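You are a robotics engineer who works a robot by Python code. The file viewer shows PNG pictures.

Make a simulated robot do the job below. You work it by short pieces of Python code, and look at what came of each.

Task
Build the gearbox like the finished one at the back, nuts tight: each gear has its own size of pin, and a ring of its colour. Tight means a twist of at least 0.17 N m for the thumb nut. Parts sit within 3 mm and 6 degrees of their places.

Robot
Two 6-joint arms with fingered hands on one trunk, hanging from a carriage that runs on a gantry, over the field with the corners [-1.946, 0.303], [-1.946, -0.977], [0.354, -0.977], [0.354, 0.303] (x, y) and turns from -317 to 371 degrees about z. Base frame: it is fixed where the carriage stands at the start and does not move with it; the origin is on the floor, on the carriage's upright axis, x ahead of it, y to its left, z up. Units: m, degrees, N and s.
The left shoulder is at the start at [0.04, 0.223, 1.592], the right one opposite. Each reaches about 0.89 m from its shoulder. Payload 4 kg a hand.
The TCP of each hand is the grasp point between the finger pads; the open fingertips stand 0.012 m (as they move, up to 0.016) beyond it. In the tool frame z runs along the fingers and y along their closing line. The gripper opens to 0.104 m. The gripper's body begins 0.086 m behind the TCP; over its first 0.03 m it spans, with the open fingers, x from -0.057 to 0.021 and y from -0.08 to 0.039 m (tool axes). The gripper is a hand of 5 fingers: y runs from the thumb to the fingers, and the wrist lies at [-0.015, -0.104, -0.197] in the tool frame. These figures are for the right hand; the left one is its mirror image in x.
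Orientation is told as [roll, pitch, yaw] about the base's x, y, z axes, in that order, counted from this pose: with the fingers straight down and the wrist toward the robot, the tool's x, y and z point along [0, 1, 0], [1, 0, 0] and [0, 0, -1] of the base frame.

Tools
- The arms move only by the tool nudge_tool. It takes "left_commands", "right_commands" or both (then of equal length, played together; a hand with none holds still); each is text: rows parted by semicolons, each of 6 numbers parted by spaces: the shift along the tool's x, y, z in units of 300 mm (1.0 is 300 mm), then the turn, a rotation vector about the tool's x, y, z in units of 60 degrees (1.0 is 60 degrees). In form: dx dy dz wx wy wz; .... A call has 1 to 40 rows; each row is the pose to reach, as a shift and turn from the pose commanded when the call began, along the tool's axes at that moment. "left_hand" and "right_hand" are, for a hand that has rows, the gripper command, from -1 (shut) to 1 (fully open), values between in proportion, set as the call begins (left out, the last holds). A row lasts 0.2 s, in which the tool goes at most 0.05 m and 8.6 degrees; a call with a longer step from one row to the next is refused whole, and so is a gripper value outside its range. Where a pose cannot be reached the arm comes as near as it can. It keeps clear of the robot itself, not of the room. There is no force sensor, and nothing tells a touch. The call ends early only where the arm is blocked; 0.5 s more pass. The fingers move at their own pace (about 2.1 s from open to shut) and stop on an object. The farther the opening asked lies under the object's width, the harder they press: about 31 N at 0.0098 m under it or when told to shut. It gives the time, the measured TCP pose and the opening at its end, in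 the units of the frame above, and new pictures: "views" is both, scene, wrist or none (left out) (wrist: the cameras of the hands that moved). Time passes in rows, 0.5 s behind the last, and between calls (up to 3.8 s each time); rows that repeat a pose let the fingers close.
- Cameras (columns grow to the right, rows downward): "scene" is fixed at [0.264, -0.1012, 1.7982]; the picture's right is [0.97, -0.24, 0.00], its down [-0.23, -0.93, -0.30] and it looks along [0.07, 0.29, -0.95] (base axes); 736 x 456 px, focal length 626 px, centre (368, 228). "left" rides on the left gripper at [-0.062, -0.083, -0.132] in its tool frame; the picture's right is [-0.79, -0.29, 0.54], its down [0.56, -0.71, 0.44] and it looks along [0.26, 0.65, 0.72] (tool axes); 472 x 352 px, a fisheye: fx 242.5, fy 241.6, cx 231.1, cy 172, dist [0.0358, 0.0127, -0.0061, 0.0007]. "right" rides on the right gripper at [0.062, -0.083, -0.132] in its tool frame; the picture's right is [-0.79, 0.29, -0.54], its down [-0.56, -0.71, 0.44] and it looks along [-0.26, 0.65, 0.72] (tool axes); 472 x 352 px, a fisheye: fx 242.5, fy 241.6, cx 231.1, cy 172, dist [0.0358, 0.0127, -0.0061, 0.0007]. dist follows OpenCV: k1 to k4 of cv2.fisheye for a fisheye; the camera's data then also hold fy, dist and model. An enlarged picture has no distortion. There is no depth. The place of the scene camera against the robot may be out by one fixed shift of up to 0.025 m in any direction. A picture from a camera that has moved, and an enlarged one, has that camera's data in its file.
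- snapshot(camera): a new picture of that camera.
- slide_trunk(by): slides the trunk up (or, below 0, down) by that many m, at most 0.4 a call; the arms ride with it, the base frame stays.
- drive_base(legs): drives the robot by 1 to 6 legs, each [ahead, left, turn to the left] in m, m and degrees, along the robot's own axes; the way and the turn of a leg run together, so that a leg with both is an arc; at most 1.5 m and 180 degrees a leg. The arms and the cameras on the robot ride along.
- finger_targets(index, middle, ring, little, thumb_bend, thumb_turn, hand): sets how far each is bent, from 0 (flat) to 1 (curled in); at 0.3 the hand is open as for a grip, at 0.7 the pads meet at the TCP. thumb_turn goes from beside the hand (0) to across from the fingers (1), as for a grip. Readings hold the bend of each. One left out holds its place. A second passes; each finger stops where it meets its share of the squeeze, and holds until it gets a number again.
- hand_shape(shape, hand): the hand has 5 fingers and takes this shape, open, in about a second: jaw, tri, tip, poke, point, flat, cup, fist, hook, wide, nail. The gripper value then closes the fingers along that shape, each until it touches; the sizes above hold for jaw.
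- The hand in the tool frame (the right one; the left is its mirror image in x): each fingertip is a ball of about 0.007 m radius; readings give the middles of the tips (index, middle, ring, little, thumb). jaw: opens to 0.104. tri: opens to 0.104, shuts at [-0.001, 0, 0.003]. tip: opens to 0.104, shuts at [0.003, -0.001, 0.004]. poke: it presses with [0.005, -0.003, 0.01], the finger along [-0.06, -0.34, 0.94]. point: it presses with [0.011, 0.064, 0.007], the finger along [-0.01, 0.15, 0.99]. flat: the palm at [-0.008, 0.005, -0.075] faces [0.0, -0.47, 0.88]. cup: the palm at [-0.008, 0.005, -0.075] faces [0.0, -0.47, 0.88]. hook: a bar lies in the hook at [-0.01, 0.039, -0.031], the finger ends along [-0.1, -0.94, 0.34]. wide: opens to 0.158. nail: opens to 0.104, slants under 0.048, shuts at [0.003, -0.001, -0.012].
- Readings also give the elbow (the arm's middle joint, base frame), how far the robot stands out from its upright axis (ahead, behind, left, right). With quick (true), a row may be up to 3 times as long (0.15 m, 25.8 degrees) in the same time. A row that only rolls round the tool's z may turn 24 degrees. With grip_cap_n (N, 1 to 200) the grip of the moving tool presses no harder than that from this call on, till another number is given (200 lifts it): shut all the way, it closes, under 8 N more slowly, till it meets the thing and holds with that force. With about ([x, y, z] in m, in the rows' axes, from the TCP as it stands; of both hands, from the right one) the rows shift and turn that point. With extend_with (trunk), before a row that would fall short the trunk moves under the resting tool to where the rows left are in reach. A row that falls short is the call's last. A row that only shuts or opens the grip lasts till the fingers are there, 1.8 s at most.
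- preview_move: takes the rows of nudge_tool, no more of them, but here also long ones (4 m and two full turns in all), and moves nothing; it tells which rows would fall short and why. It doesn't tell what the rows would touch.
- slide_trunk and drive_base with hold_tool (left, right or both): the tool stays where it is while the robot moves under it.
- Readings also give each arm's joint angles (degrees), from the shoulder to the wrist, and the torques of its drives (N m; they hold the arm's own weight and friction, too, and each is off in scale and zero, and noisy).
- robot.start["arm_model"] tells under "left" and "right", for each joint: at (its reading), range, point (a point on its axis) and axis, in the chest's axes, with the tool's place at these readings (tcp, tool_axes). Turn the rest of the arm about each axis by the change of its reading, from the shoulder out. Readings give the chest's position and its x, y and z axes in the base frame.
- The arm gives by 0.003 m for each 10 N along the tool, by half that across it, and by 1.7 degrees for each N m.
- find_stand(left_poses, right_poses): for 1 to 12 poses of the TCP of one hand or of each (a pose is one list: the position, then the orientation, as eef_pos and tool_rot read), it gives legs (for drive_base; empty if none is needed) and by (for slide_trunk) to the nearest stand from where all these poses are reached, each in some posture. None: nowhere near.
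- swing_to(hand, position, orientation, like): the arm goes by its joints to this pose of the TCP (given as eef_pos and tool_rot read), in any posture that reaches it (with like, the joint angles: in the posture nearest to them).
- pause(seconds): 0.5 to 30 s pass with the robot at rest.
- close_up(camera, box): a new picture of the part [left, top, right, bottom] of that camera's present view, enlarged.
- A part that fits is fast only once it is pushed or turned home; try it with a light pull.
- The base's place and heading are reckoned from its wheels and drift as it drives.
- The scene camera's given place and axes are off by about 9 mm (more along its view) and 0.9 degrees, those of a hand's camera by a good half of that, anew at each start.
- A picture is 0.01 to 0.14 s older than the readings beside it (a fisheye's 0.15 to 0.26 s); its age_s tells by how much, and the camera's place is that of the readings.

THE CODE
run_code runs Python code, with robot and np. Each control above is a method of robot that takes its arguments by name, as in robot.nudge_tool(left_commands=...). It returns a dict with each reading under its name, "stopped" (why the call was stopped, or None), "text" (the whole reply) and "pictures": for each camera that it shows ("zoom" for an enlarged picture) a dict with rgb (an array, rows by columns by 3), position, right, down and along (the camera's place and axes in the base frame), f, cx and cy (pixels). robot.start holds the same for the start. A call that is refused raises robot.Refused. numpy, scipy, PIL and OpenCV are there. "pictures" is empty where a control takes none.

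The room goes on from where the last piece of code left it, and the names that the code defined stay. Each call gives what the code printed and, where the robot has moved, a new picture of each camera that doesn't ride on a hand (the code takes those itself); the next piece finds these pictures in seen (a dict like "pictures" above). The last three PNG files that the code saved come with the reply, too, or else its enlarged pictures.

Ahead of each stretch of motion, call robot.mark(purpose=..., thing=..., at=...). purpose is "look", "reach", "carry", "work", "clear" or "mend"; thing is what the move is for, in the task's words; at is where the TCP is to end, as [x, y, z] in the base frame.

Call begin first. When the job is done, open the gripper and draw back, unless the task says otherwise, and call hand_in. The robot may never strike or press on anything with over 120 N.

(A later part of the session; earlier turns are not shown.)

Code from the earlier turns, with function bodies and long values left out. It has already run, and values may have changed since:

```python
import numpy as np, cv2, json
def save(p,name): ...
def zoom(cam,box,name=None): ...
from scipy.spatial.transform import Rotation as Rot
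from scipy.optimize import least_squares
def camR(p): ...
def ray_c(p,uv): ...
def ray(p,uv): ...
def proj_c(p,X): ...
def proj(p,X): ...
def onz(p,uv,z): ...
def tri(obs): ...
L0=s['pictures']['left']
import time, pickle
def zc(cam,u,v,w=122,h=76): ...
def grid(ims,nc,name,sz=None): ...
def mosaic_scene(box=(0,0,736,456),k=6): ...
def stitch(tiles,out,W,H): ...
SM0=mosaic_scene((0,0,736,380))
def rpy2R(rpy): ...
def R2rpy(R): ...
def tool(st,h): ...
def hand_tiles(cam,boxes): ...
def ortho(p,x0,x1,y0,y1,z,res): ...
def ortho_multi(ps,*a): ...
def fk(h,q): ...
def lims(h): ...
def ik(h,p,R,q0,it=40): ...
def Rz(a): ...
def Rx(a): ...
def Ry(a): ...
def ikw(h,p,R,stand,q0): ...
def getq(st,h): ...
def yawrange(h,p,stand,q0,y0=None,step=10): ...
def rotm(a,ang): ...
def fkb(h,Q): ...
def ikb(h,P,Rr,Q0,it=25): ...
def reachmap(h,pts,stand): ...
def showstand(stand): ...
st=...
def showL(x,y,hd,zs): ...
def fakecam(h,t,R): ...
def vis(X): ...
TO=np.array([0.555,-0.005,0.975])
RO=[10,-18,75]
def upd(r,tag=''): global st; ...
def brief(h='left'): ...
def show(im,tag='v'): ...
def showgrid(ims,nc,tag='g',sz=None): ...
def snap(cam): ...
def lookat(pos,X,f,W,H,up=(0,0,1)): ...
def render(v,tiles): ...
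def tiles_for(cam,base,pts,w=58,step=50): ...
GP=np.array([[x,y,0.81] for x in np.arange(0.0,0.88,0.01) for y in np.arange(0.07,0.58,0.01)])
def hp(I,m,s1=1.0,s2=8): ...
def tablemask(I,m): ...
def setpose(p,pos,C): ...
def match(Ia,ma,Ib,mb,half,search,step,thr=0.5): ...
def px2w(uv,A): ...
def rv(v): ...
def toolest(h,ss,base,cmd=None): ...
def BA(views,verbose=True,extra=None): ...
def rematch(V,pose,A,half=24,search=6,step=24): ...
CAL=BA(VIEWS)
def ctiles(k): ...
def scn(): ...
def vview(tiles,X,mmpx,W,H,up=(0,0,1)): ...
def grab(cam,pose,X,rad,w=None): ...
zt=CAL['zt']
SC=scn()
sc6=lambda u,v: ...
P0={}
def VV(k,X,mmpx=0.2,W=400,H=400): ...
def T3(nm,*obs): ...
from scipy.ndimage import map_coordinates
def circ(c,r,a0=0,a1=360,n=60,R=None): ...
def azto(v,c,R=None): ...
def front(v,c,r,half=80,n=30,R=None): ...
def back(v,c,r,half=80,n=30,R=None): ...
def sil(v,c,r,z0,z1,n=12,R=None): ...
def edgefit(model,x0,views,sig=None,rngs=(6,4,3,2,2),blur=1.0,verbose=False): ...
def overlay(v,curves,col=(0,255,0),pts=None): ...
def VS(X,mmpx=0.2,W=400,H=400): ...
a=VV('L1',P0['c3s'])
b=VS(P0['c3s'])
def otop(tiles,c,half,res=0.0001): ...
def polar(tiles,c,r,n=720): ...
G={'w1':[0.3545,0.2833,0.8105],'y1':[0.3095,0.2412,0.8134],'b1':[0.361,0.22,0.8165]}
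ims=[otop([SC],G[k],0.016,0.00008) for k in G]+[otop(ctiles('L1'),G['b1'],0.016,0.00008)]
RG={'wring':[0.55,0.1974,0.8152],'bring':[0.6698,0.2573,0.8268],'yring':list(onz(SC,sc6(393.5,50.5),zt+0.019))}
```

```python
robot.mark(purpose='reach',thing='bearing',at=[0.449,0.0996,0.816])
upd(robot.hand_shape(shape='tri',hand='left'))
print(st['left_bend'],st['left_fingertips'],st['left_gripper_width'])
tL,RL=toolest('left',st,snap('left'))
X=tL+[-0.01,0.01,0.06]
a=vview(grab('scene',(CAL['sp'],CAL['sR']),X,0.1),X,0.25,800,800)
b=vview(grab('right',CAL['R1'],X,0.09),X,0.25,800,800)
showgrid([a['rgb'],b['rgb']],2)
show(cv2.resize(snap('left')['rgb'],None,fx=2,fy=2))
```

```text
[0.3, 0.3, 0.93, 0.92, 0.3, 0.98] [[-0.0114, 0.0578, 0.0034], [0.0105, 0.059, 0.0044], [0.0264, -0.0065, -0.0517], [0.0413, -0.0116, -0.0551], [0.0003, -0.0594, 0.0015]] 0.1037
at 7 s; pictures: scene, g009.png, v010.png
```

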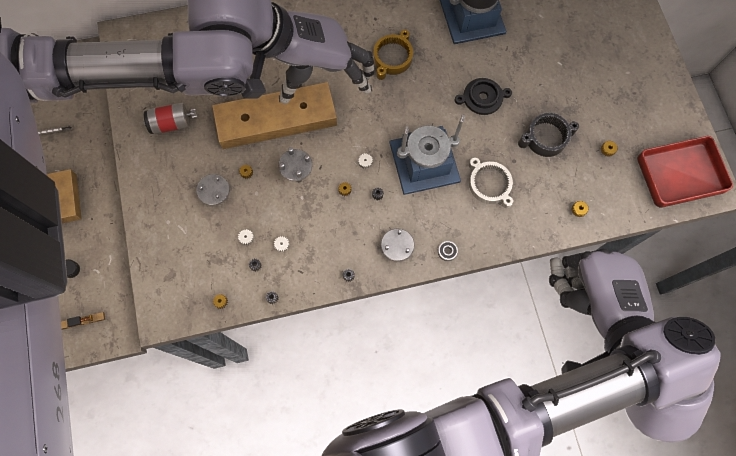

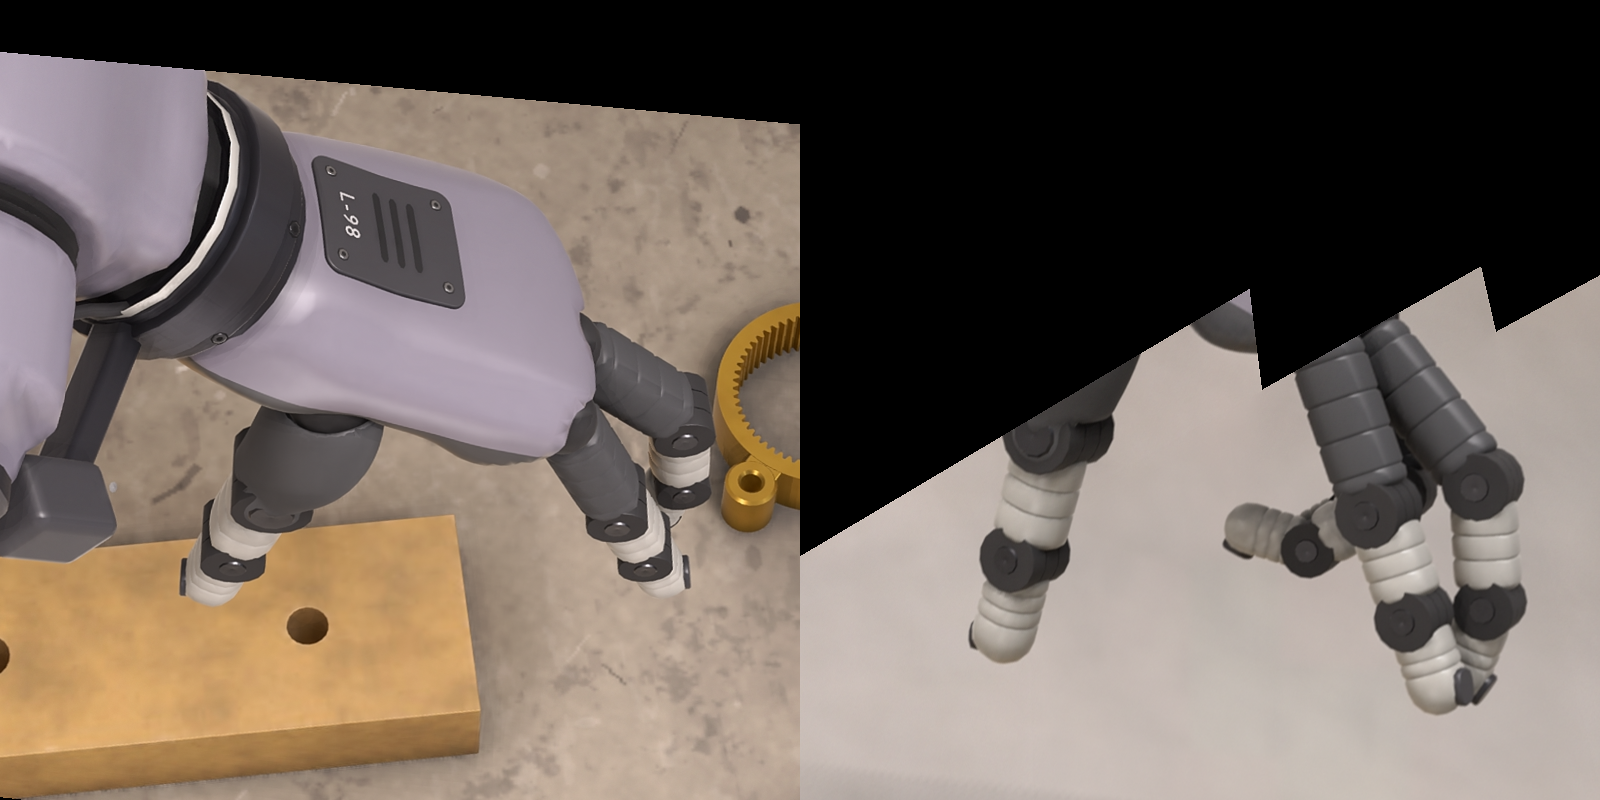

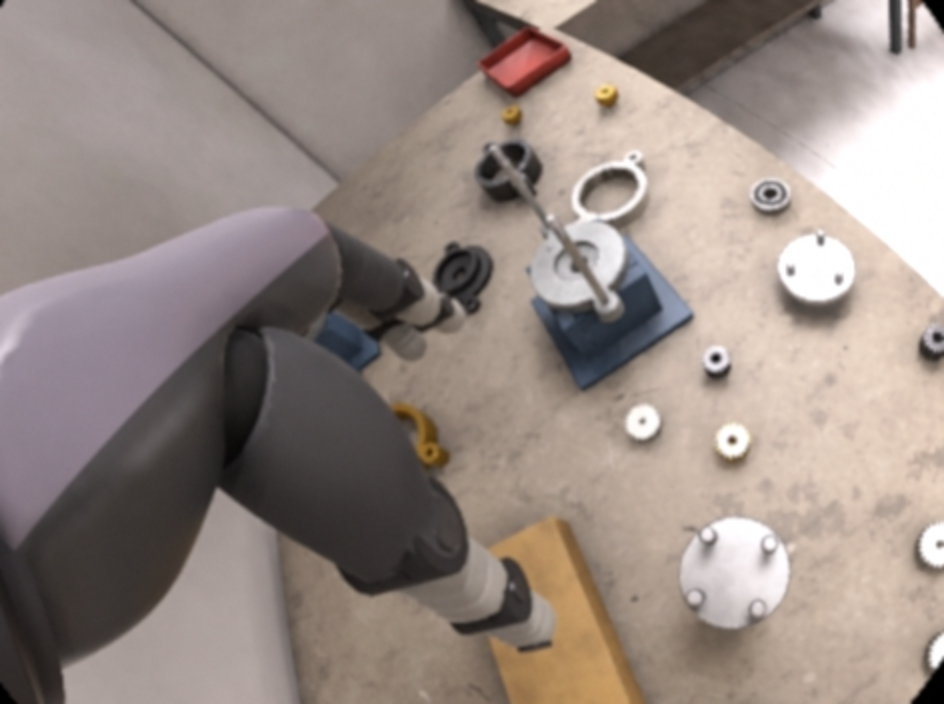

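```python
for nm,u1,u2 in(('thMCP',(272,512),(238,440)),('thIP',(232,567),(207,560)),('iPIP',(615,528),(565,515)),('iDIP',(643,567),(602,622)),('mPIP',(685,440),(673,487)),('mDIP',(685,495),(685,610)),('thTip',(213,582),(205,634)),('iTip',(662,577),(637,686))):
    X_,e=tri([(a,u1),(b,u2)]);print(nm,(RL.T@(X_-tL)*1e3).round(1),(e*1e3).round(2))
tips=np.array(st['left_fingertips'])
cs=[circ(tL+RL@t,0.007,R=camR(b)) for t in tips];cs2=[circ(tL+RL@t,0.007,R=camR(a)) for t in tips]
# point on the ring finger's DIP cap, assuming x=+0.023
def onplane(v,uv,p0,n):
    d=ray(v,uv)[0];o=v['position'];return o+d*((p0-o)@n)/(d@n)
for nm,uv,x in(('rDIP',(505,550),0.021),('rPIP',(605,480),0.024),('iMCP',(530,350),-0.013),('palm',(440,352),-0.01),('thenar',(335,358),0.0)):
    print(nm,(RL.T@(onplane(b,uv,tL+RL[:,0]*x,RL[:,0])-tL)*1e3).round(1))
showgrid([overlay(a,cs2),overlay(b,cs)],2)
```

```text
thMCP [-13.2 -44.  -50.7] [0.45 0.45]
thIP [-10.1 -54.8 -19.7] [0.71 0.71]
iPIP [-19.1  41.9 -37.2] [0.59 0.59]
iDIP [-17.8  50.6 -13. ] [0.47 0.47]
mPIP [  1.5  62.1 -42.3] [0.17 0.17]
mDIP [  2.3  64.6 -13.2] [0.6 0.6]
thTip [ -2.3 -59.9   0.9] [0.9 0.9]
iTip [-12.8  57.4   2.3] [0.64 0.64]
rDIP [ 21.   14.1 -22. ]
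rPIP [ 24.   39.2 -40.5]
iMCP [-13.   32.  -74.4]
palm [-10.    8.5 -73.4]
thenar [ -0.  -23.2 -70.8]
at 7 s; pictures: g011.png
```

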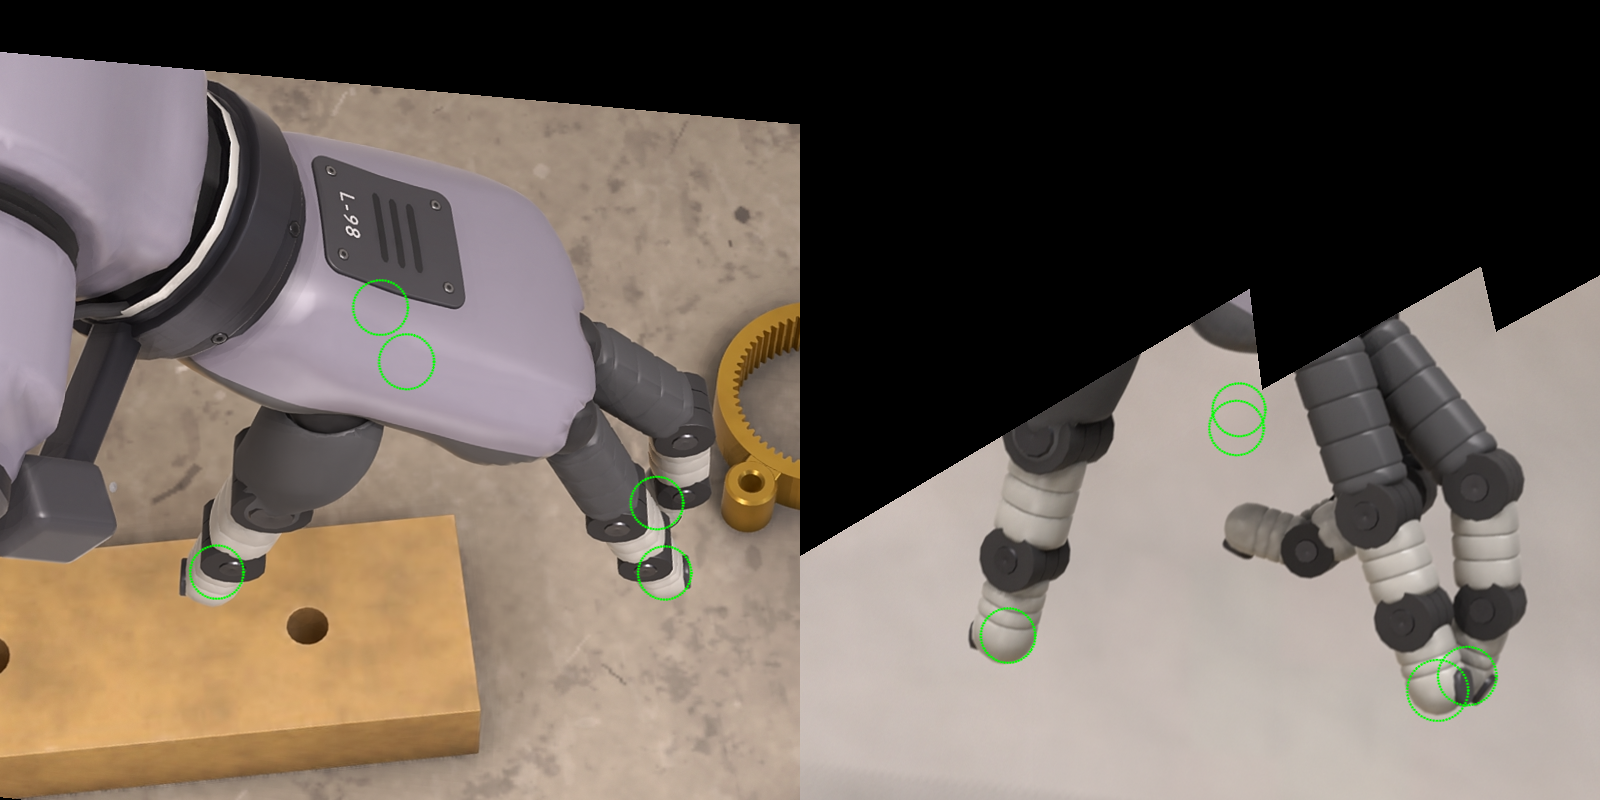

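```python
r=robot.snapshot(camera='right');print({k:v for k,v in r.items() if k not in('pictures',)});print(r['pictures']['right']['age_s'],st['time'])
b=vview(grab('right',CAL['R1'],X,0.09),X,0.25,800,800)
show(overlay(b,cs)[250:])
```

```text
{'stopped': None, 'text': 'taken', 'taken': ''}
0.219 7.5
at 7 s; pictures: v012.png
```

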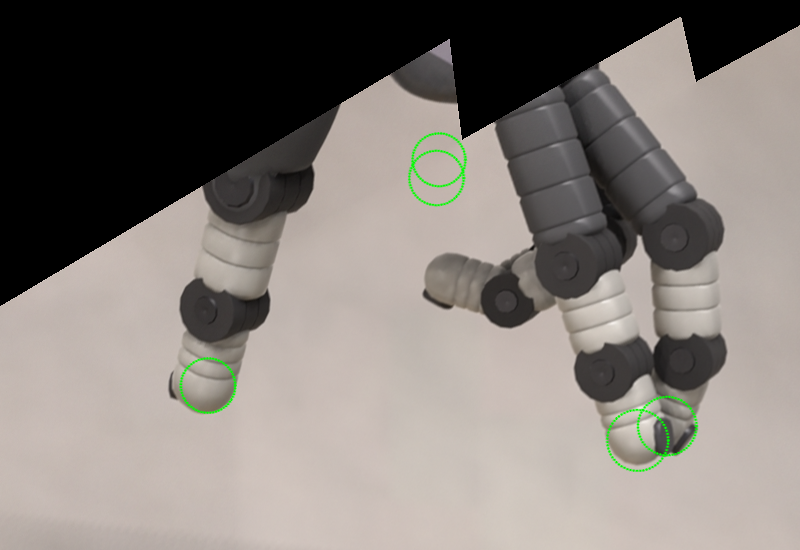

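```python
from scipy.spatial.transform import Slerp
CMD={'left':(np.array([0.3055,0.3299,0.9870]),rpy2R([0,0,0])),'right':(TO.copy(),rpy2R(RO))}
def asR(o):
    o=np.asarray(o,float)
    return o if o.shape==(3,3) else rpy2R(o if o.shape==(3,) else [0,0,float(o)])
def plan(h,wps,v=0.042,w=7.5,vend=0.006,blend=0.04,hold=1,acc=0.016,vstart=0.008):
    """wps: [(pos,ori),...] -> poses, one per 0.2 s row; corners are rounded, speed ramps at both ends"""
    P=[CMD[h][0]]+[np.array(p[0],float) for p in wps];Rs=[CMD[h][1]]+[asR(p[1]) for p in wps];n=len(P)
    L=[max(np.linalg.norm(P[i+1]-P[i]),1e-6) for i in range(n-1)]
    sl=Slerp(np.arange(n),Rot.from_matrix(Rs));U=[];X=[]
    lin=lambda u:np.stack([np.interp(u,np.arange(n),np.array(P)[:,k]) for k in range(3)],-1)
    bl=np.broadcast_to(blend,max(n-2,1));u0=0
    for i in range(1,n):
        if i<n-1:
            b=min(bl[i-1],L[i-1]*0.5,L[i]*0.5);ua,ub=i-b/L[i-1],i+b/L[i]
        else: ua=ub=i
        u=np.linspace(u0,ua,60);U.append(u);X.append(lin(u))
        if ub>ua:
            t=np.linspace(0,1,40)[:,None];X.append((1-t)**2*lin(ua)+2*t*(1-t)*P[i]+t**2*lin(ub));U.append(((1-t)**2*ua+2*t*(1-t)*i+t**2*ub)[:,0])
        u0=ub
    U=np.clip(np.concatenate(U),0,n-1);X=np.concatenate(X);Rr=sl(U)
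    ds=np.maximum(np.linalg.norm(np.diff(X,axis=0),axis=1),np.degrees((Rr[1:]*Rr[:-1].inv()).magnitude())*v/w)+1e-9
    S=np.r_[0,np.cumsum(ds)];Sm=(S[1:]+S[:-1])/2
    sp=np.minimum(v,np.minimum(np.sqrt(vstart**2+2*acc*Sm),np.sqrt(vend**2+2*0.5*acc*(S[-1]-Sm))))
    T=np.r_[0,np.cumsum(ds/sp)];m=max(1,int(np.ceil(T[-1])));tt=np.linspace(0,T[-1],m+1)[1:]
    out=[(np.array([np.interp(t,T,X[:,k]) for k in range(3)]),sl(np.interp(t,T,U)).as_matrix()) for t in tt]
    return out+[out[-1]]*hold
def rows(h,poses):
    t0,R0_=CMD[h]
    return '; '.join(' '.join('%.6f'%x for x in np.r_[R0_.T@(t-t0)/0.3,Rot.from_matrix(R0_.T@R).as_rotvec(degrees=True)/60]) for t,R in poses)
def gv(wd): return float(np.clip(wd/0.052-1,-1,1))
def run(poses,h='left',width=None,cap=None,tag='',**kw):
    for i in range(0,len(poses),40):
        ps=poses[i:i+40];a={h+'_commands':rows(h,ps)}
        if width is not None and i==0: a[h+'_hand']=gv(width)
        if cap is not None and i==0: a['grip_cap_n']=cap
        r=upd(robot.nudge_tool(**a,**kw),tag);CMD[h]=(ps[-1][0].copy(),ps[-1][1].copy())
        t,R=tool(r,h);e=t-CMD[h][0];ea=Rot.from_matrix(R@CMD[h][1].T).as_rotvec(degrees=True)
        if r['stopped'] or np.linalg.norm(e)>0.005 or np.linalg.norm(ea)>1.5: print('!!! off',e,ea);print(r['text']);raise RuntimeError('move fell short')
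    print('%s rows %d cmd'%(tag,len(poses)),CMD[h][0],R2rpy(CMD[h][1]).round(1),'read-cmd',(e*1e3).round(1),ea.round(2),'w',r[h+'_gripper_width'],'chest z',r['chest position'][2],'t',r['time'])
    return r
def stand(): return (st['chest position'][0],st['chest position'][1],st['robot x, y, heading'][2],st['chest position'][2])
def checkik(poses,h='left',sd=None,q=None):
    q=getq(st,h) if q is None else q;L=lims(h);mg=1e9;mx=0;me=0;s6=1e9
    for t,R in poses:
        q2,e=ikw(h,t,R,sd or stand(),q);mx=max(mx,np.abs(q2-q).max());q=q2;me=max(me,e);mg=min(mg,(q-L[:,0]).min(),(L[:,1]-q).min());s6=min(s6,abs(q[4]))
    print('ik: err %.4f margin %.1f maxstep %.1f min|j6| %.0f end'%(me,mg,mx,s6),q.round());return q
def handcaps(wd,shape='tri'):
    a=np.clip(wd/0.104,0,1.2);f=lambda c,o:np.array(c)*(1-a)+np.array(o)*a
    ch={'thumb':([(0,-45,-110),(0,-35,-80),f((-2,-32,-45),(-2,-44,-51)),f((0,-19,-15),(0,-55,-20)),f((0,-8,5),(0,-60,3))],[20,17,11,9,7]),
        'index':([(-13,26,-82),f((-10,25,-36),(-10,42,-37)),f((-8,17,-12),(-10,51,-13)),f((-6,7,6),(-11,58,4))],[11,10,9,7]),
        'middle':([(10,33,-85),f((10,40,-34),(10,62,-42)),f((10,22,-10),(10,65,-13)),f((10,7,6),(10,59,5))],[11,10,9,7]),
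        'ring':([(30,30,-82),(29,33,-38),(27,8,-35),(26,-7,-52)],[11,10,9,7]),
        'little':([(47,22,-85),(46,25,-48),(43,2,-42),(41,-12,-55)],[10,9,8,7]),
        'palm1':([(-8,15,-88),(42,12,-90)],[15,15]),'palm2':([(-8,-20,-108),(40,-20,-108)],[18,18]),'palm3':([(0,-55,-135),(32,-55,-135)],[24,24]),
        'cam':([(-66,-92,-143),(-30,-80,-175)],[22,12]),'wrist':([(15,-80,-165),(15,-104,-197)],[45,55])}
    pts=[];rs=[];nm=[]
    for k,(c,r) in ch.items():
        for i in range(len(c)-1):
            for t in np.linspace(0,1,7): pts.append(np.array(c[i])*(1-t)+np.array(c[i+1])*t);rs.append(r[i]*(1-t)+r[i+1]*t);nm.append(k)
    return np.array(pts)/1e3,np.array(rs)/1e3,nm
OBS={'rodL':(0.4098,0.2608,0.003,0.9532),'rodR':(0.4955,0.2611,0.003,0.9532),'stack':(0.453,0.261,0.035,0.8698),'block':(0.453,0.261,0.046,0.858),'model':(0.605,0.54,0.06,1.02),
     'c4':(0.2383,0.2779,0.027,0.882),'c3m':(0.3707,0.1249,0.027,0.833),'c3s':(0.0972,0.286,0.027,0.828),'motor':(0.041,0.429,0.04,0.84),
     'wring':(0.55,0.1974,0.035,0.816),'bring':(0.6698,0.2573,0.052,0.827),'yring':(0.449,0.472,0.05,0.82),'cover':(0.585,0.357,0.05,0.818),'n1':(0.764,0.2106,0.013,0.819),'n2':(0.681,0.12,0.013,0.819),'bear':(0.4492,0.0996,0.016,0.81)}
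for k in('w1','w2','w3','y1','y2','y3','b1','b2','b3','b4'): OBS[k]=(P0[k][0],P0[k][1],{'w':.0125,'y':.011,'b':.0095}[k[0]],zt+{'w':.01,'y':.013,'b':.016}[k[0]])
for i,x in enumerate((0.155,0.2,0.25,0.29)): OBS['wood%d'%i]=(x,0.425,0.045,0.835)
def clear(poses,wd,skip=(),extra=None,n=4):
    P,r,nm=handcaps(wd);best={}
    if extra is not None: P=np.vstack([P,extra[0]]);r=np.r_[r,extra[1]];nm=nm+['held']*len(extra[0])
    for t,R in poses:
        W=t+P@R.T
        for k,(x,y,ro,z) in OBS.items():
            if k in skip: continue
            dr=np.hypot(W[:,0]-x,W[:,1]-y)-ro;dz=W[:,2]-z
            d=np.where((dr>0)&(dz>0),np.hypot(dr,dz),np.maximum(dr,dz))-r;j=d.argmin()
            if k not in best or d[j]<best[k][0]: best[k]=(d[j],nm[j])
    o=sorted(best.items(),key=lambda kv:kv[1][0])[:n];print('clear:',', '.join('%s %.1f(%s)'%(k,v[0]*1e3,v[1]) for k,v in o));return o
def dense(poses,h='left'):
    ps=[CMD[h]]+list(poses);out=[]
    for (a,Ra),(b,Rb) in zip(ps[:-1],ps[1:]):
        for t in(0.25,0.5,0.75,1): out.append((a*(1-t)+b*t,Rb if t>=0.5 else Ra))
    return out
ps=plan('left',[([0.345,0.19,0.975],20),([0.4492,0.0996,0.90],50),([0.4492,0.0996,0.855],50)])
print(len(ps));checkik(ps);clear(dense(ps),0.104)
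print(robot.preview_move(left_commands=rows('left',ps))['text'])
for y in(40,45,50,55,60): print(y,end=' ');clear([(np.array([0.453,0.261,0.884]),asR(y))],0.036)
```

```text
13
ik: err 0.0572 margin 0.0 maxstep 17.1 min|j6| 48 end [  5. -23.  51. -72. -53.  92.]
clear: rodL 20.6(middle), c3m 50.9(thumb), wring 51.4(index), bear 52.3(middle)
left hand would fall short: row 4, 5, 6, 7, 8, 9, 10, 11, 12, 13 (row 4: the arm would meet the robot's body; short by 0.04 m and 6.0 degrees; no clear posture reaches the last pose from here; it does with the tool turned by [-15.0, -1.0, 0.0] degrees about the base axes; with extend_with the robot looks for a place from which the rows are in reach)
left fingertips at the last pose, as now bent (base frame): [[0.495, 0.137, 0.852], [0.479, 0.152, 0.851], [0.425, 0.111, 0.908], [0.41, 0.119, 0.911], [0.411, 0.055, 0.853]]
40 clear: stack 1.5(middle), rodR 2.4(index), rodL 9.6(thumb), block 13.3(middle)
45 clear: stack 1.5(middle), rodR 4.5(index), rodL 11.5(little), block 13.3(middle)
50 clear: stack 1.5(middle), rodR 6.8(index), rodL 7.8(little), block 13.3(middle)
55 clear: stack 1.5(middle), rodL 4.2(little), rodR 9.2(index), block 13.3(middle)
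60 clear: rodL 0.4(little), stack 1.5(middle), rodR 11.6(index), block 13.3(middle)
at 7 s; pictures: scene
```

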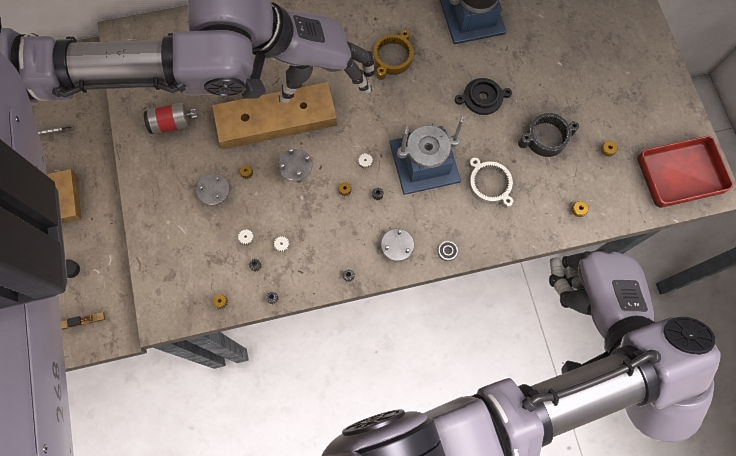

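```python
def pv(poses,h='left'):
    r=robot.preview_move(**{h+'_commands':rows(h,poses)});return r['text'].split('\n')[0]
def pvok(poses,h='left'): return 'fall short' not in pv(poses,h)
t0=time.time()
ys=[-90,-60,-40,-20,0,20,40,60]
print(ys)
tg=dict(asm=[0.453,0.261,0.87],asmF=[0.453,0.24,0.89]);tg.update({k:P0[k] for k in('bear','c3m','b1','b2','b3','b4','y3','w2','c4','c3s','wring')})
for k,p in tg.items():
    o=''
    for y in ys:
        hv=np.array([p[0],p[1],p[2]+0.07]);ps=[(hv,asR(y)),(np.array(p)+[0,0,0.005],asR(y))]
        q,e=ikw('left',hv,asR(y),stand(),[0,10,80,0,-40,0])
        o+=' %s(%4.0f,%4.0f)'%('#' if pvok(ps) else '.',q[0],q[1])
    print('%-6s'%k,o)
print(time.time()-t0, pv(ps))
```

```text
[-90, -60, -40, -20, 0, 20, 40, 60]
asm     #(  15,  12) #(   5,  13) #(  -0,  10) #(  -4,   5) #(  -5,  -2) #(  -5,  -7) #(  -3, -11) .(   2, -13)
asmF    #(  14,  10) #(   5,  10) #(  -0,   7) #(  -4,   1) #(  -5,  -5) #(  -5, -11) .(  -3, -15) .(   1, -17)
bear    #(  16,  -8) #(   6, -10) .(   1, -14) .(  -2, -18) .(  -3, -22) .(  -3, -23) .(   0, -23) .(   6, -23)
c3m     #(   1,  -7) #(  -8,  -9) .( -12, -13) .( -16, -19) .( -17, -23) .( -17, -23) .( -15, -23) .( -10, -23)
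b1      #(  -0,   8) #(  -9,   7) #( -14,   4) #( -17,  -2) #( -19,  -9) .( -18, -14) .( -16, -17) .( -12, -19)
b2      .( -13, -13) .( -21, -16) .( -26, -21) .( -29, -23) .( -31, -23) .( -32, -23) .( -30, -23) .( -25, -23)
b3      #( -35,  -5) #( -43,  -7) .( -48, -12) .( -51, -20) .( -52, -23) .( -53, -23) .( -52, -23) .( -48, -23)
b4      .( -32, -18) .( -41, -21) .( -45, -23) .( -49, -23) .( -50, -23) .( -51, -23) .( -50, -23) .( -47, -23)
y3      .( -44, -16) .( -52, -17) .( -56, -21) .( -59, -23) .( -60, -23) .( -61, -22) .( -60, -23) .( -57, -23)
w2      #( -28,   1) #( -36,  -1) #( -40,  -6) .( -43, -13) .( -44, -21) .( -45, -23) .( -43, -23) .( -40, -23)
c4      #( -24,  26) #( -34,  26) #( -38,  21) #( -40,  12) #( -41,   2) #( -40,  -6) .( -38, -12) .( -34, -16)
c3s     #( -45,  28) #( -53,  28) #( -57,  22) #( -58,  13) #( -58,   3) #( -58,   1) #( -56,  -5) .( -53, -11)
wring   .(  42,   3) .(  26,   2) #(  19,  -0) #(  15,  -4) #(  13,  -8) #(  14, -11) .(  17, -13) .(  23, -14)
24.67312216758728 left hand would fall short: row 1, 2 (row 1: the arm would meet the robot's body; short by 0.108 m and 22.0 degrees; another posture of the arm reaches the last pose; with extend_with the robot looks for a place from which the rows are in reach)
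at 7 s; pictures: scene
```

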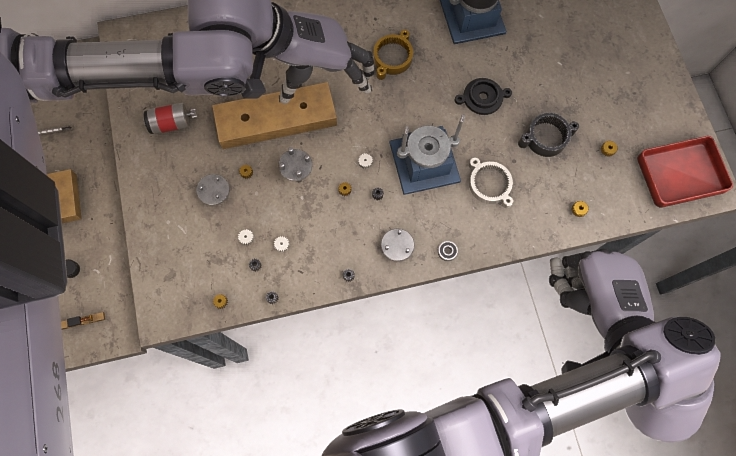

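```python
YAWS=np.arange(-100,121,20)
def rm2(h,p,sd,dz=(0,0.08)):
    ok,Q=reachmap(h,[np.array(p)+[0,0,d] for d in dz],sd);L=lims(h)
    ok&=(Q[...,1]>-9.5)&((Q-L[:,0]).min(-1)>3)&((L[:,1]-Q).min(-1)>3);return ok.all(0)
tg=dict(asm=[0.453,0.261,0.885],asmF=[0.453,0.24,0.90],asmH=[0.453,0.261,0.96]);tg.update({k:P0[k] for k in('bear','c3m','b2','b4','y3','c3s','motor','wring','yring','bring','cover','n1','n2')})
def showL(x,y,hd,zs):
    print((x,y,hd),zs,' yaws',YAWS[0],'..',YAWS[-1])
    for k,p in tg.items(): print('   %-6s'%k,'   '.join(''.join(('#' if y_ else '0') if a else ('.' if y_ else '|') for a,y_ in zip(rm2('left',p,(x,y,hd,z)),YAWS)) for z in zs))
for sd in[(0,-0.06,0),(0.02,-0.10,0),(0.05,-0.14,5),(0.05,-0.18,10)]: showL(*sd,[1.55,1.5,1.45,1.40,1.35])
```

```text
(0, -0.06, 0) [1.55, 1.5, 1.45, 1.4, 1.35]  yaws -100 .. 120
   asm    .####0######   #####0######   #####0######   .####0#####.   .####0###...
   asmF   #####0######   #####0###..#   #####0##....   .####0##....   .####0##....
   asmH   #####0######   #####0#####.   .####0#####.   .####0###...   .####0###...
   bear   ..###|......   ####.|......   ####.|......   ####.|......   .###.|......
   c3m    #####|......   #####|......   ####.|......   ####.|......   .###.|......
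   b2     ####.|......   ###..|......   ###..|......   .##..|......   .##..|......
   b4     ###..|......   ###..|......   ##...|......   .#...|......   .....|......
   y3     ####.|......   ####.|......   ###..|......   #....|......   .....|......
   c3s    #####0######   #####0######   ##...|.#####   .....|..##.#   .....|......
   motor  ####.0..####   ###..|...###   .....|....##   .....|......   .....|......
   wring  .....|......   ...##0##....   ..###0##....   .####0#.....   #####0#.....
   yring  .....|......   .....0####..   ....#0######   ...##0######   ..###0######
   bring  .....|......   .....|......   .....|......   .....0##....   ....#0###...
   cover  .....|......   .....|......   .....0##....   ....#0####..   ...##0#####.
   n1     .....|......   .....|......   .....|......   .....|......   .....|......
   n2     .....|......   .....|......   .....|......   .....|......   ...##|......
(0.02, -0.1, 0) [1.55, 1.5, 1.45, 1.4, 1.35]  yaws -100 .. 120
   asm    .####0######   #####0######   #####0#####.   #####0#####.   #####0####..
   asmF   #####0######   #####0######   #####0#####.   #####0#####.   .####0####..
   asmH   #####0######   #####0#####.   #####0#####.   .####0####..   .####0###...
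   bear   ..###0......   #####|......   #####|......   #####|......   .####|......
   c3m    #####0......   #####0......   #####|......   #####|......   .####|......
   b2     #####|......   #####|......   ####.|......   ####.|......   .##..|......
   b4     #####|......   ####.|......   ####.|......   ##...|......   .....|......
   y3     #####|#.....   #####|......   ###..|......   .....|......   .....|......
   c3s    #####|.#####   ###..|.#####   #....|..####   .....|...###   .....|....##
   motor  ...#.|..####   ####.|....##   .....|......   .....|......   .....|......
   wring  .....|......   ...##0###...   ..###0####..   .####0######   #####0###.##
   yring  .....|......   .....0####..   ....#0#####.   ...##0######   ..###0######
   bring  .....|......   .....|......   .....|......   ....#0##....   ...##0###...
   cover  .....|......   .....|......   .....0##....   ....#0####..   ...##0#####.
   n1     .....|......   .....|......   .....|......   .....|......   .....|......
   n2     .....|......   .....|......   .....|......   ....#0#.....   ...##0#.....
(0.05, -0.14, 5) [1.55, 1.5, 1.45, 1.4, 1.35]  yaws -100 .. 120
   asm    .####0######   #####0######   #####0######   .####0#####.   .####0####..
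   asmF   #####0######   #####0######   #####0######   .####0#####.   .####0####..
   asmH   #####0######   #####0#####.   .####0#####.   .####0####..   .####0###...
   bear   ..###0......   #####0......   #####|......   #####|......   .####|......
   c3m    #####0#.....   #####0......   #####0......   #####0......   .####0......
   b2     #####0......   #####|......   #####|......   #####|......   ###..|......
   b4     #####0#.....   #####|......   #####|......   #####|......   .....|......
   y3     #####0.#....   ####.|......   ##...|......   #....|......   .....|......
   c3s    #####0.#####   ####.|.#####   #....|...###   .....|....##   .....|....##
   motor  .....0#..###   ###.#|...###   #....|......   .....|......   .....|......
   wring  .....|......   ...##0###...   ..###0#####.   .####0######   .####0###..#
   yring  .....|......   .....|###...   .....0#####.   ....#0######   ...##0######
   bring  .....|......   .....|......   .....|......   ....#0###...   ...##0####..
   cover  .....|......   .....|......   .....|##....   ....#0####..   ...##0#####.
   n1     .....|......   .....|......   .....|......   .....|......   .....|......
   n2     .....|......   .....|......   .....|......   ....#0......   ...##0......
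(0.05, -0.18, 10) [1.55, 1.5, 1.45, 1.4, 1.35]  yaws -100 .. 120
   asm    ...##0######   .####0######   .####0######   .####0######   .####0#####.
   asmF   ..###0######   #####0######   .####0######   .####0#####.   .####0#####.
   asmH   .####0######   .####0######   .####0#####.   .####0#####.   ..###0####..
   bear   ...##0......   .####0......   #####0......   .####0......   .####|......
   c3m    #####0#.....   #####0#.....   #####0......   .####0......   .####0......
   b2     #####0#.....   #####0......   #####0......   #####0......   .####0......
   b4     #####0.#....   #####0......   #####0......   #####0......   .....|......
   y3     #####0.##...   #####0.#....   ###..|......   #....|......   .....|......
   c3s    #####0.#####   #####0.#####   ##...|..####   .....|...###   .....|....##
   motor  .....|#..###   .....0..####   ###..|.....#   .....|......   .....|......
   wring  .....|......   ....#0###...   ...##0####..   ..###0####..   .####0###..#
   yring  .....|......   .....|......   .....|####..   .....0#####.   ....#0######
   bring  .....|......   .....|......   .....|......   .....|......   .....0###...
   cover  .....|......   .....|......   .....|......   .....|###...   .....0####..
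   n1     .....|......   .....|......   .....|......   .....|......   .....|......
   n2     .....|......   .....|......   .....|......   .....0......   ....#0......
at 7 s; pictures: none, as the robot has not moved
```

```python
showL(0.045,-0.11,5,[1.52,1.5,1.47,1.44,1.40,1.36])
showL(0.03,-0.11,5,[1.52,1.5,1.47,1.44,1.40,1.36])
```

```text
(0.045, -0.11, 5) [1.52, 1.5, 1.47, 1.44, 1.4, 1.36]  yaws -100 .. 120
   asm    #####0######   #####0######   #####0######   #####0######   .####0#####.   .####0#####.
   asmF   #####0######   #####0######   #####0####.#   .####0###...   .####0###...   .####0##....
   asmH   #####0######   .####0#####.   .####0#####.   .####0#####.   .####0####..   .####0####..
   bear   .####|......   #####|......   #####|......   ####.|......   ####.|......   .###.|......
   c3m    #####|......   #####|......   #####|......   #####|......   .####|......   .####|......
   b2     #####|......   #####|......   ####.|......   ####.|......   .###.|......   .###.|......
   b4     #####|......   #####|......   ####.|......   ####.|......   ##...|......   .....|......
   y3     #####|......   ####.|......   ###..|......   ##...|......   #....|......   .....|......
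   c3s    #####0.#####   ####.|.#####   ##...|..####   #....|...###   .....|...###   .....|....##
   motor  ####.0..####   ###..|...###   ##...|....##   .....|......   .....|......   .....|......
   wring  ....#0##....   ...##0###...   ..###0##....   ..###0##....   .####0##....   #####0#.....
   yring  .....|###...   .....|####..   .....0#####.   ....#0######   ...##0######   ..###0######
   bring  .....|......   .....|......   .....|......   .....|#.....   ....#0###...   ...##0###...
   cover  .....|......   .....|......   .....|......   .....0###...   ....#0####..   ...##0#####.
   n1     .....|......   .....|......   .....|......   .....|......   .....|......   .....|......
   n2     .....|......   .....|......   .....|......   .....|......   ....#|......   ...##|......
(0.03, -0.11, 5) [1.52, 1.5, 1.47, 1.44, 1.4, 1.36]  yaws -100 .. 120
   asm    #####0######   #####0######   #####0######   #####0######   .####0#####.   .####0#####.
   asmF   #####0######   #####0######   #####0######   .####0###...   .####0###...   .####0##....
   asmH   #####0######   .####0#####.   .####0#####.   .####0#####.   .####0####..   .####0####..
   bear   .####|......   #####|......   #####|......   ####.|......   ####.|......   .###.|......
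   c3m    #####|......   #####|......   #####|......   #####|......   .####|......   .####|......
   b2     #####|......   #####|......   ####.|......   ####.|......   .###.|......   .###.|......
   b4     #####|......   #####|......   ####.|......   ####.|......   ####.|......   .....|......
   y3     #####|......   #####|......   ####.|......   ###..|......   #....|......   .....|......
   c3s    #####0.#####   #####0.#####   ##...|.#####   #....|..####   .....|...###   .....|...###
   motor  ####.0..####   #####|...###   ##...|....##   .....|.....#   .....|......   .....|......
   wring  ....#0##....   ...##0###...   ...##0##....   ..###0##....   .####0##....   #####0#.....
   yring  .....|......   .....|###...   .....0#####.   ....#0#####.   ...##0######   ...##0######
   bring  .....|......   .....|......   .....|......   .....|......   .....0##....   ....#0###...
   cover  .....|......   .....|......   .....|......   .....0##....   ....#0####..   ....#0####..
   n1     .....|......   .....|......   .....|......   .....|......   .....|......   .....|......
   n2     .....|......   .....|......   .....|......   .....|......   .....0......   ...##|......
at 7 s; pictures: none, as the robot has not moved
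```

```python
robot.mark(purpose='reach',thing='bearing',at=[0.449,0.0996,0.816])
old=st
upd(robot.drive_base(legs=[[0.04,-0.115,4]]));print(st['text'])
```

```text
time: 9.1
left_eef_pos: [0.325, 0.2374, 0.9864]
left_tool_rot: [0.0, 0.0, 4.0]
left_gripper_width: 0.1037
left_shape: tri
left_bend: [0.3, 0.3, 0.95, 0.96, 0.3, 0.98]
left_fingertips: [[-0.0114, 0.0578, 0.0034], [0.0105, 0.059, 0.0044], [0.0256, -0.0073, -0.0555], [0.0424, -0.0095, -0.0607], [0.0, -0.0603, 0.0027]]
left_joint angles: [-33.3, 17.8, 0.0, 123.4, 7.4, -52.4, 12.2]
left_joint torques: [0.01, 4.03, -0.06, 7.55, -1.0, 0.71, 0.06]
left_elbow: [-0.095, 0.2036, 1.2124]
right_eef_pos: [0.5987, -0.0804, 0.9756]
right_tool_rot: [10.1, -17.9, 79.2]
right_gripper_width: 0.0002
right_shape: fist
right_bend: [1.0, 1.0, 1.0, 1.0, 0.86, 0.85]
right_fingertips: [[0.0065, -0.0051, -0.0586], [-0.0098, -0.0065, -0.0572], [-0.0259, -0.0085, -0.063], [-0.042, -0.0112, -0.0663], [0.0203, 0.0184, -0.0203]]
right_joint angles: [35.9, -8.7, 0.0, 46.7, 49.3, -76.9, -78.0]
right_joint torques: [19.35, -2.1, 0.61, 7.34, 0.38, -0.05, 0.11]
right_elbow: [0.3186, -0.2667, 1.2432]
trunk travel left (down, up): [-0.675, 0.125]
robot x, y, heading: [0.0449, -0.1171, 4.1]
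stands out: [0.629, 0.182, 0.392, 0.286]
chest position: [0.0446, -0.1137, 1.5025]
chest axes: [[0.9974, 0.0716, 0.0], [-0.0716, 0.9974, 0.0001], [0.0, -0.0001, 1.0]]
at 9 s; pictures: scene
```

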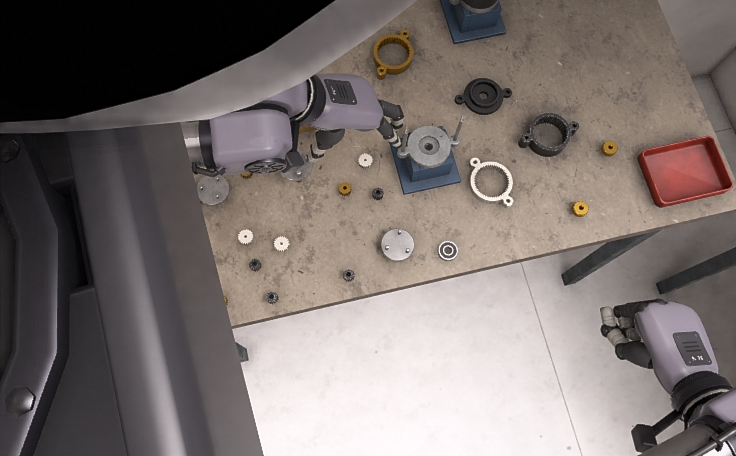

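```python
SPOSE=(CAL['sp'].copy(),CAL['sR'].copy());zt=CAL['zt']
AREF=(0.0,0.88,0.06,0.58,zt,0.0005)
Ia,ma=ortho_multi([SC],*AREF);Ib,mb=ortho_multi([setpose(SM0,*SPOSE)],*AREF)
Ta_,Tb_=tablemask(Ia,ma),tablemask(Ib,mb)
REF_H=hp(Ia,ma);REF_T=Ta_.copy()
hb=hp(Ib,mb);er=lambda m:cv2.erode(m.astype(np.uint8),np.ones((17,17),np.uint8))>0
use=er(Tb_)&~er(Ta_);REF_H[use]=hb[use];REF_T|=use
def locate(cam,guess,search=8,tiles=None,verbose=True):
    base=setpose(L0,*guess)
    if tiles is None:
        uv=proj(base,GP-[0,0,0.01]);ok=((GP-guess[0])@guess[1][:,2]>0)&(uv[:,0]>0)&(uv[:,0]<472)&(uv[:,1]>0)&(uv[:,1]<352)&(np.linalg.norm(GP-guess[0],axis=1)<0.62)
        uv=uv[ok];tiles=[]
        for x in np.linspace(0,472-100,5).astype(int):
            for y in np.linspace(0,352-100,4).astype(int):
                xc=x+50 if cam=='left' else 472-x-50
                if xc<170 and y>60: continue
                if ((uv[:,0]>x)&(uv[:,0]<x+100)&(uv[:,1]>y)&(uv[:,1]<y+100)).sum()>=15: tiles.append(zoom(cam,[x,y,x+100,y+100]))
    pose=guess
    for it,(sr,half,step) in enumerate(((search*2,28,36),(4,24,24))):
        I,m=ortho_multi([setpose(t,*pose) for t in tiles],*AREF);Hb=hp(I,m);Tb=tablemask(I,m);H,W=Hb.shape;out=[]
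        for y in range(half+sr,H-half-sr,step):
            for x in range(half+sr,W-half-sr,step):
                if not Tb[y,x] or Tb[y-half:y+half,x-half:x+half].mean()<0.985: continue
                c=cv2.matchTemplate(REF_H[y-half-sr:y+half+sr,x-half-sr:x+half+sr],Hb[y-half:y+half,x-half:x+half],cv2.TM_CCOEFF_NORMED)
                j,i=np.unravel_index(c.argmax(),c.shape)
                if c[j,i]<0.55 or min(i,j)==0 or max(i,j)==2*sr: continue
                if REF_T[y-half-sr+j:y+half-sr+j,x-half-sr+i:x+half-sr+i].mean()<0.97: continue
                g=np.array([c[j,i+1]-c[j,i-1],c[j+1,i]-c[j-1,i]])/2;hxy=(c[j+1,i+1]+c[j-1,i-1]-c[j+1,i-1]-c[j-1,i+1])/4
                d=-np.linalg.solve(np.array([[c[j,i+1]+c[j,i-1]-2*c[j,i],hxy],[hxy,c[j+1,i]+c[j-1,i]-2*c[j,i]]]),g)
                if np.abs(d).max()<1: out.append([x-sr+i+d[0],y-sr+j+d[1],x,y])
        M=np.array(out);X=px2w(M[:,:2],AREF);D=(px2w(M[:,2:],AREF)-pose[0])@pose[1]
        if it==0:
            _,inl=cv2.findHomography(M[:,2:4],M[:,:2],cv2.RANSAC,2.0);X=X[inl[:,0]>0];D=D[inl[:,0]>0]
        wgt=1/np.maximum(1,np.linalg.norm(D,axis=1)/0.3)[:,None]
        def res(x,raw=False):
            R=rv(x[3:])@pose[1];p=pose[0]+x[:3];D2=D@R.T;e=(p+D2*((zt-p[2])/D2[:,2])[:,None]-X)[:,:2]
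            if raw: return e
            e=e*wgt/0.0001;return np.r_[(e/(1+(e**2).sum(1,keepdims=True)/4)**0.25).ravel(),x[:3]/0.005,x[3:]/0.01]
        o=least_squares(res,np.zeros(6),x_scale=0.001,method='lm');e=res(o.x,True);pose=(pose[0]+o.x[:3],rv(o.x[3:])@pose[1])
    sd=np.sqrt(np.diag(np.linalg.inv(o.jac.T@o.jac)))
    if verbose: print('loc',cam,len(tiles),'tiles',len(X),'pts med %.3f'%(np.median(np.linalg.norm(e,axis=1))*1e3),'d',((pose[0]-guess[0])*1e3).round(2),Rot.from_matrix(pose[1]@guess[1].T).as_rotvec(degrees=True).round(3),'sd',(sd[:3]*1e3).round(2))
    return pose
MT={h:(CAL[h][0].copy(),CAL[h][1].copy()) for h in('left','right')}
def campose(h,T): return (T[0]+T[1]@MT[h][0],T[1]@MT[h][1])
t0=time.time()
for h in('left','right'):
    T=toolest(h,st,snap(h));print(h,T[0],R2rpy(T[1]))
    g=campose(h,T);ps_=locate(h,g)
    if h=='left': LP=ps_;TLe=T
    else: RP=ps_;TRe=T
print(time.time()-t0)
```

```text
left [0.3253 0.237  0.9862] [ 0.0296 -0.0534  4.0026]
loc left 11 tiles 668 pts med 0.100 d [ 0.47 -0.98  0.3 ] [-0.081 -0.008  0.108] sd [0.02 0.03 0.02]
right [ 0.5992 -0.0801  0.9755] [ 10.1066 -17.9012  79.1929]
loc right 7 tiles 849 pts med 0.130 d [-0.07  0.36  0.15] [-0.091  0.033  0.091] sd [0.03 0.02 0.03]
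41.502888202667236
at 9 s; pictures: 364_zoom.png, 365_zoom.png, 366_zoom.png
```

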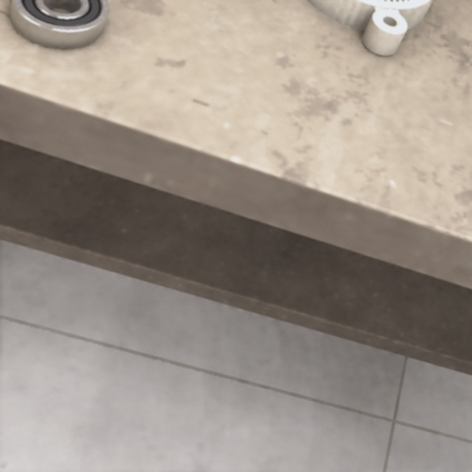

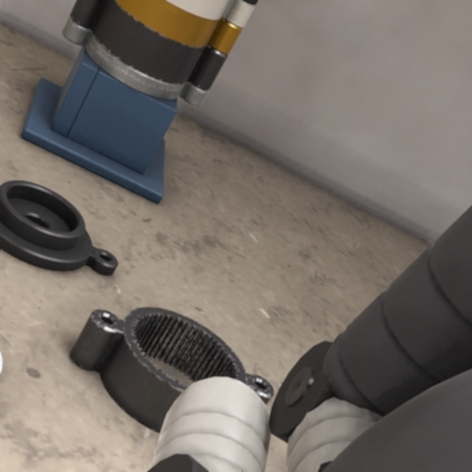

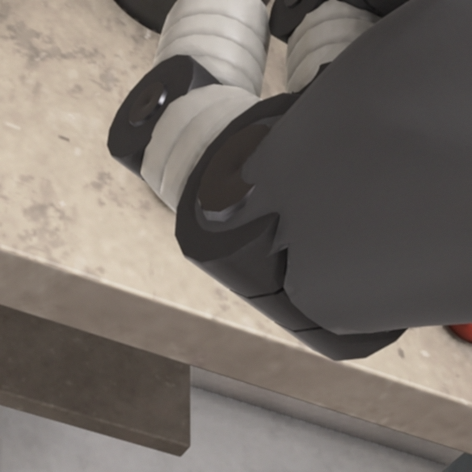

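```python
for cam,pose,(u,v) in(('left',LP,(330,230)),('right',RP,(150,130))):
    t1=setpose(zoom(cam,[u-29,v-29,u+29,v+29]),*pose);X_=onz(setpose(L0,*pose),(u,v),zt)
    for w in(50,80):
        t2=setpose(zoom(cam,[u-w+7,v-w-5,u+w+7,v+w-5]),*pose)
        v1=render(lookat(pose[0],X_,1500,256,256),[t1]);v2=render(lookat(pose[0],X_,1500,256,256),[t2])
        g=lambda v:cv2.GaussianBlur(cv2.cvtColor(v['rgb'],cv2.COLOR_RGB2GRAY).astype(np.float32),(0,0),2)
        M_=np.eye(2,3,dtype=np.float32);cc,M_=cv2.findTransformECC(g(v1),g(v2),M_,cv2.MOTION_TRANSLATION);print(cam,w,t1['f'],t2['f'],M_[:,2],cc)
CMD['left']=(np.array([0.3253,0.2368,0.9866]),rpy2R([0,0,4.05]));CMD['right']=TRe
ps=plan('left',[([0.37,0.15,0.965],-15),([0.4492,0.0996,0.89],-30),([0.4492,0.0996,0.85],-30)])
print(len(ps));checkik(ps);clear(dense(ps),0.104)
print(pv(ps))
for y in (50,60): print(pv([(np.array([0.453,0.2,1.0]),asR(20)),(np.array([0.453,0.261,0.98]),asR(y)),(np.array([0.453,0.261,0.885]),asR(y))]))
show(cv2.resize(snap('right')['rgb'],None,fx=1.5,fy=1.5))
```

```text
left 50 1554.5 860.5 [-0.0404  0.3828] 0.9898944901198254
left 80 1554.5 501.7 [0.1044 0.4984] 0.9956517248984494
right 50 1689.3 970.9 [-0.2113 -0.2541] 0.9968511028267478
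right 80 1689.3 572.2 [ 0.1644 -0.064 ] 0.9945048439721678
11
ik: err 0.0000 margin 19.2 maxstep 11.3 min|j6| 51 end [ -4.  -3.  84.  22. -51. -45.]
clear: c3m 7.0(thumb), rodL 30.3(middle), bear 49.1(middle), block 79.5(little)
every row is in reach
every row is in reach
every row is in reach
at 9 s; pictures: scene, v013.png
```

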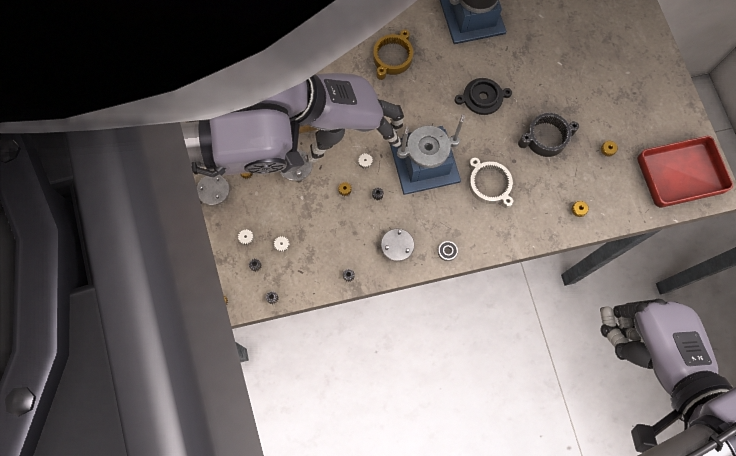

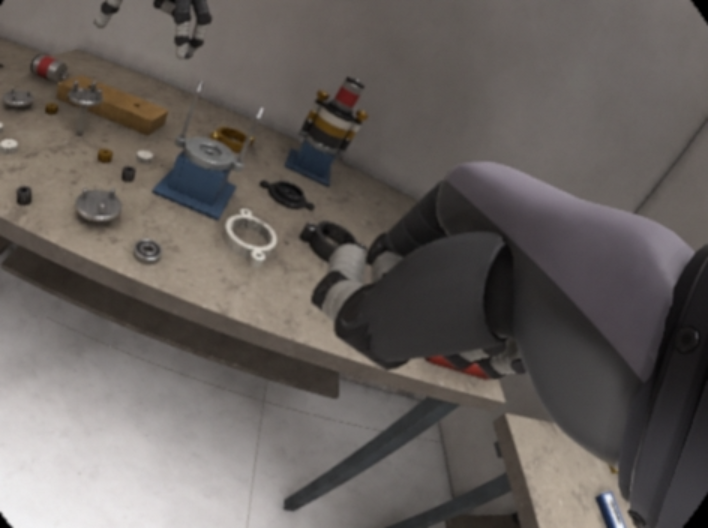

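```python
HE=[]
def look(tag=''):
    global LP,TL
    T=toolest('left',st,snap('left'),CMD['left']);LP=locate('left',campose('left',T))
    R=LP[1]@MT['left'][1].T;TL=(LP[0]-R@MT['left'][0],R)
    HE.append(dict(tag=tag,cmd=CMD['left'],read=tool(st,'left'),est=T,cam=LP,st={k:v for k,v in st.items() if k not in('pictures','text')}))
    print('  tool(vis)-cmd',((TL[0]-CMD['left'][0])*1e3).round(2),Rot.from_matrix(TL[1]@CMD['left'][1].T).as_rotvec(degrees=True).round(2))
def view(cam,X,rad,mmpx,up=(0,0,1)):
    pose={'left':LP,'right':RP,'scene':SPOSE}[cam];rad=np.broadcast_to(rad,2)
    if cam=='scene': up=(0,1,0)
    return vview(grab(cam,pose,X,rad*1.02),X,mmpx,int(rad[0]*2e3/mmpx),int(rad[1]*2e3/mmpx),up)
def tipsW(T=None):
    T=T or TL;return T[0]+np.array(st['left_fingertips'])@T[1].T
def tipcs(v,T=None): return [circ(t,0.007,R=camR(v),n=40) for t in tipsW(T)[[0,1,4]]]
ps=plan('left',[([0.37,0.15,0.965],-10),([0.4492,0.0996,0.89],-20),([0.4492,0.0996,0.845],-20)])
print(pv(ps));run(ps,width=0.046,tag='hover bearing');print(st['left_fingertips'],st['left_bend'])
look('bear hover')
X=np.array([0.4492,0.0996,0.835])
a=view('left',X,0.045,0.12);b=view('right',X+[0,0,0.03],0.06,0.16)
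showgrid([overlay(a,tipcs(a)+[circ([0.4492,0.0996,zt+0.0097],0.016)]),overlay(b,tipcs(b)+[circ([0.4492,0.0996,zt+0.0097],0.016)])],2)
```

```text
every row is in reach
hover bearing rows 10 cmd [0.4492 0.0996 0.845 ] [  0.   0. -20.] read-cmd [ 0.2 -2.6  1.3] [-0.13 -0.06  0.2 ] w 0.0458 chest z 1.5025 t 11.4
[[-0.0086, 0.0295, 0.0042], [0.0106, 0.03, 0.0045], [0.0256, -0.0073, -0.0555], [0.0418, -0.01, -0.0617], [0.0001, -0.0311, 0.0032]] [0.53, 0.53, 0.95, 0.96, 0.52, 1.0]
loc left 5 tiles 24 pts med 0.087 d [ 0.95 -2.11  0.86] [ 0.016 -0.012  0.019] sd [0.33 0.24 0.29]
  tool(vis)-cmd [ 1.47 -3.28  1.63] [-0.15 -0.06  0.18]
at 11 s; pictures: scene, g014.png
```

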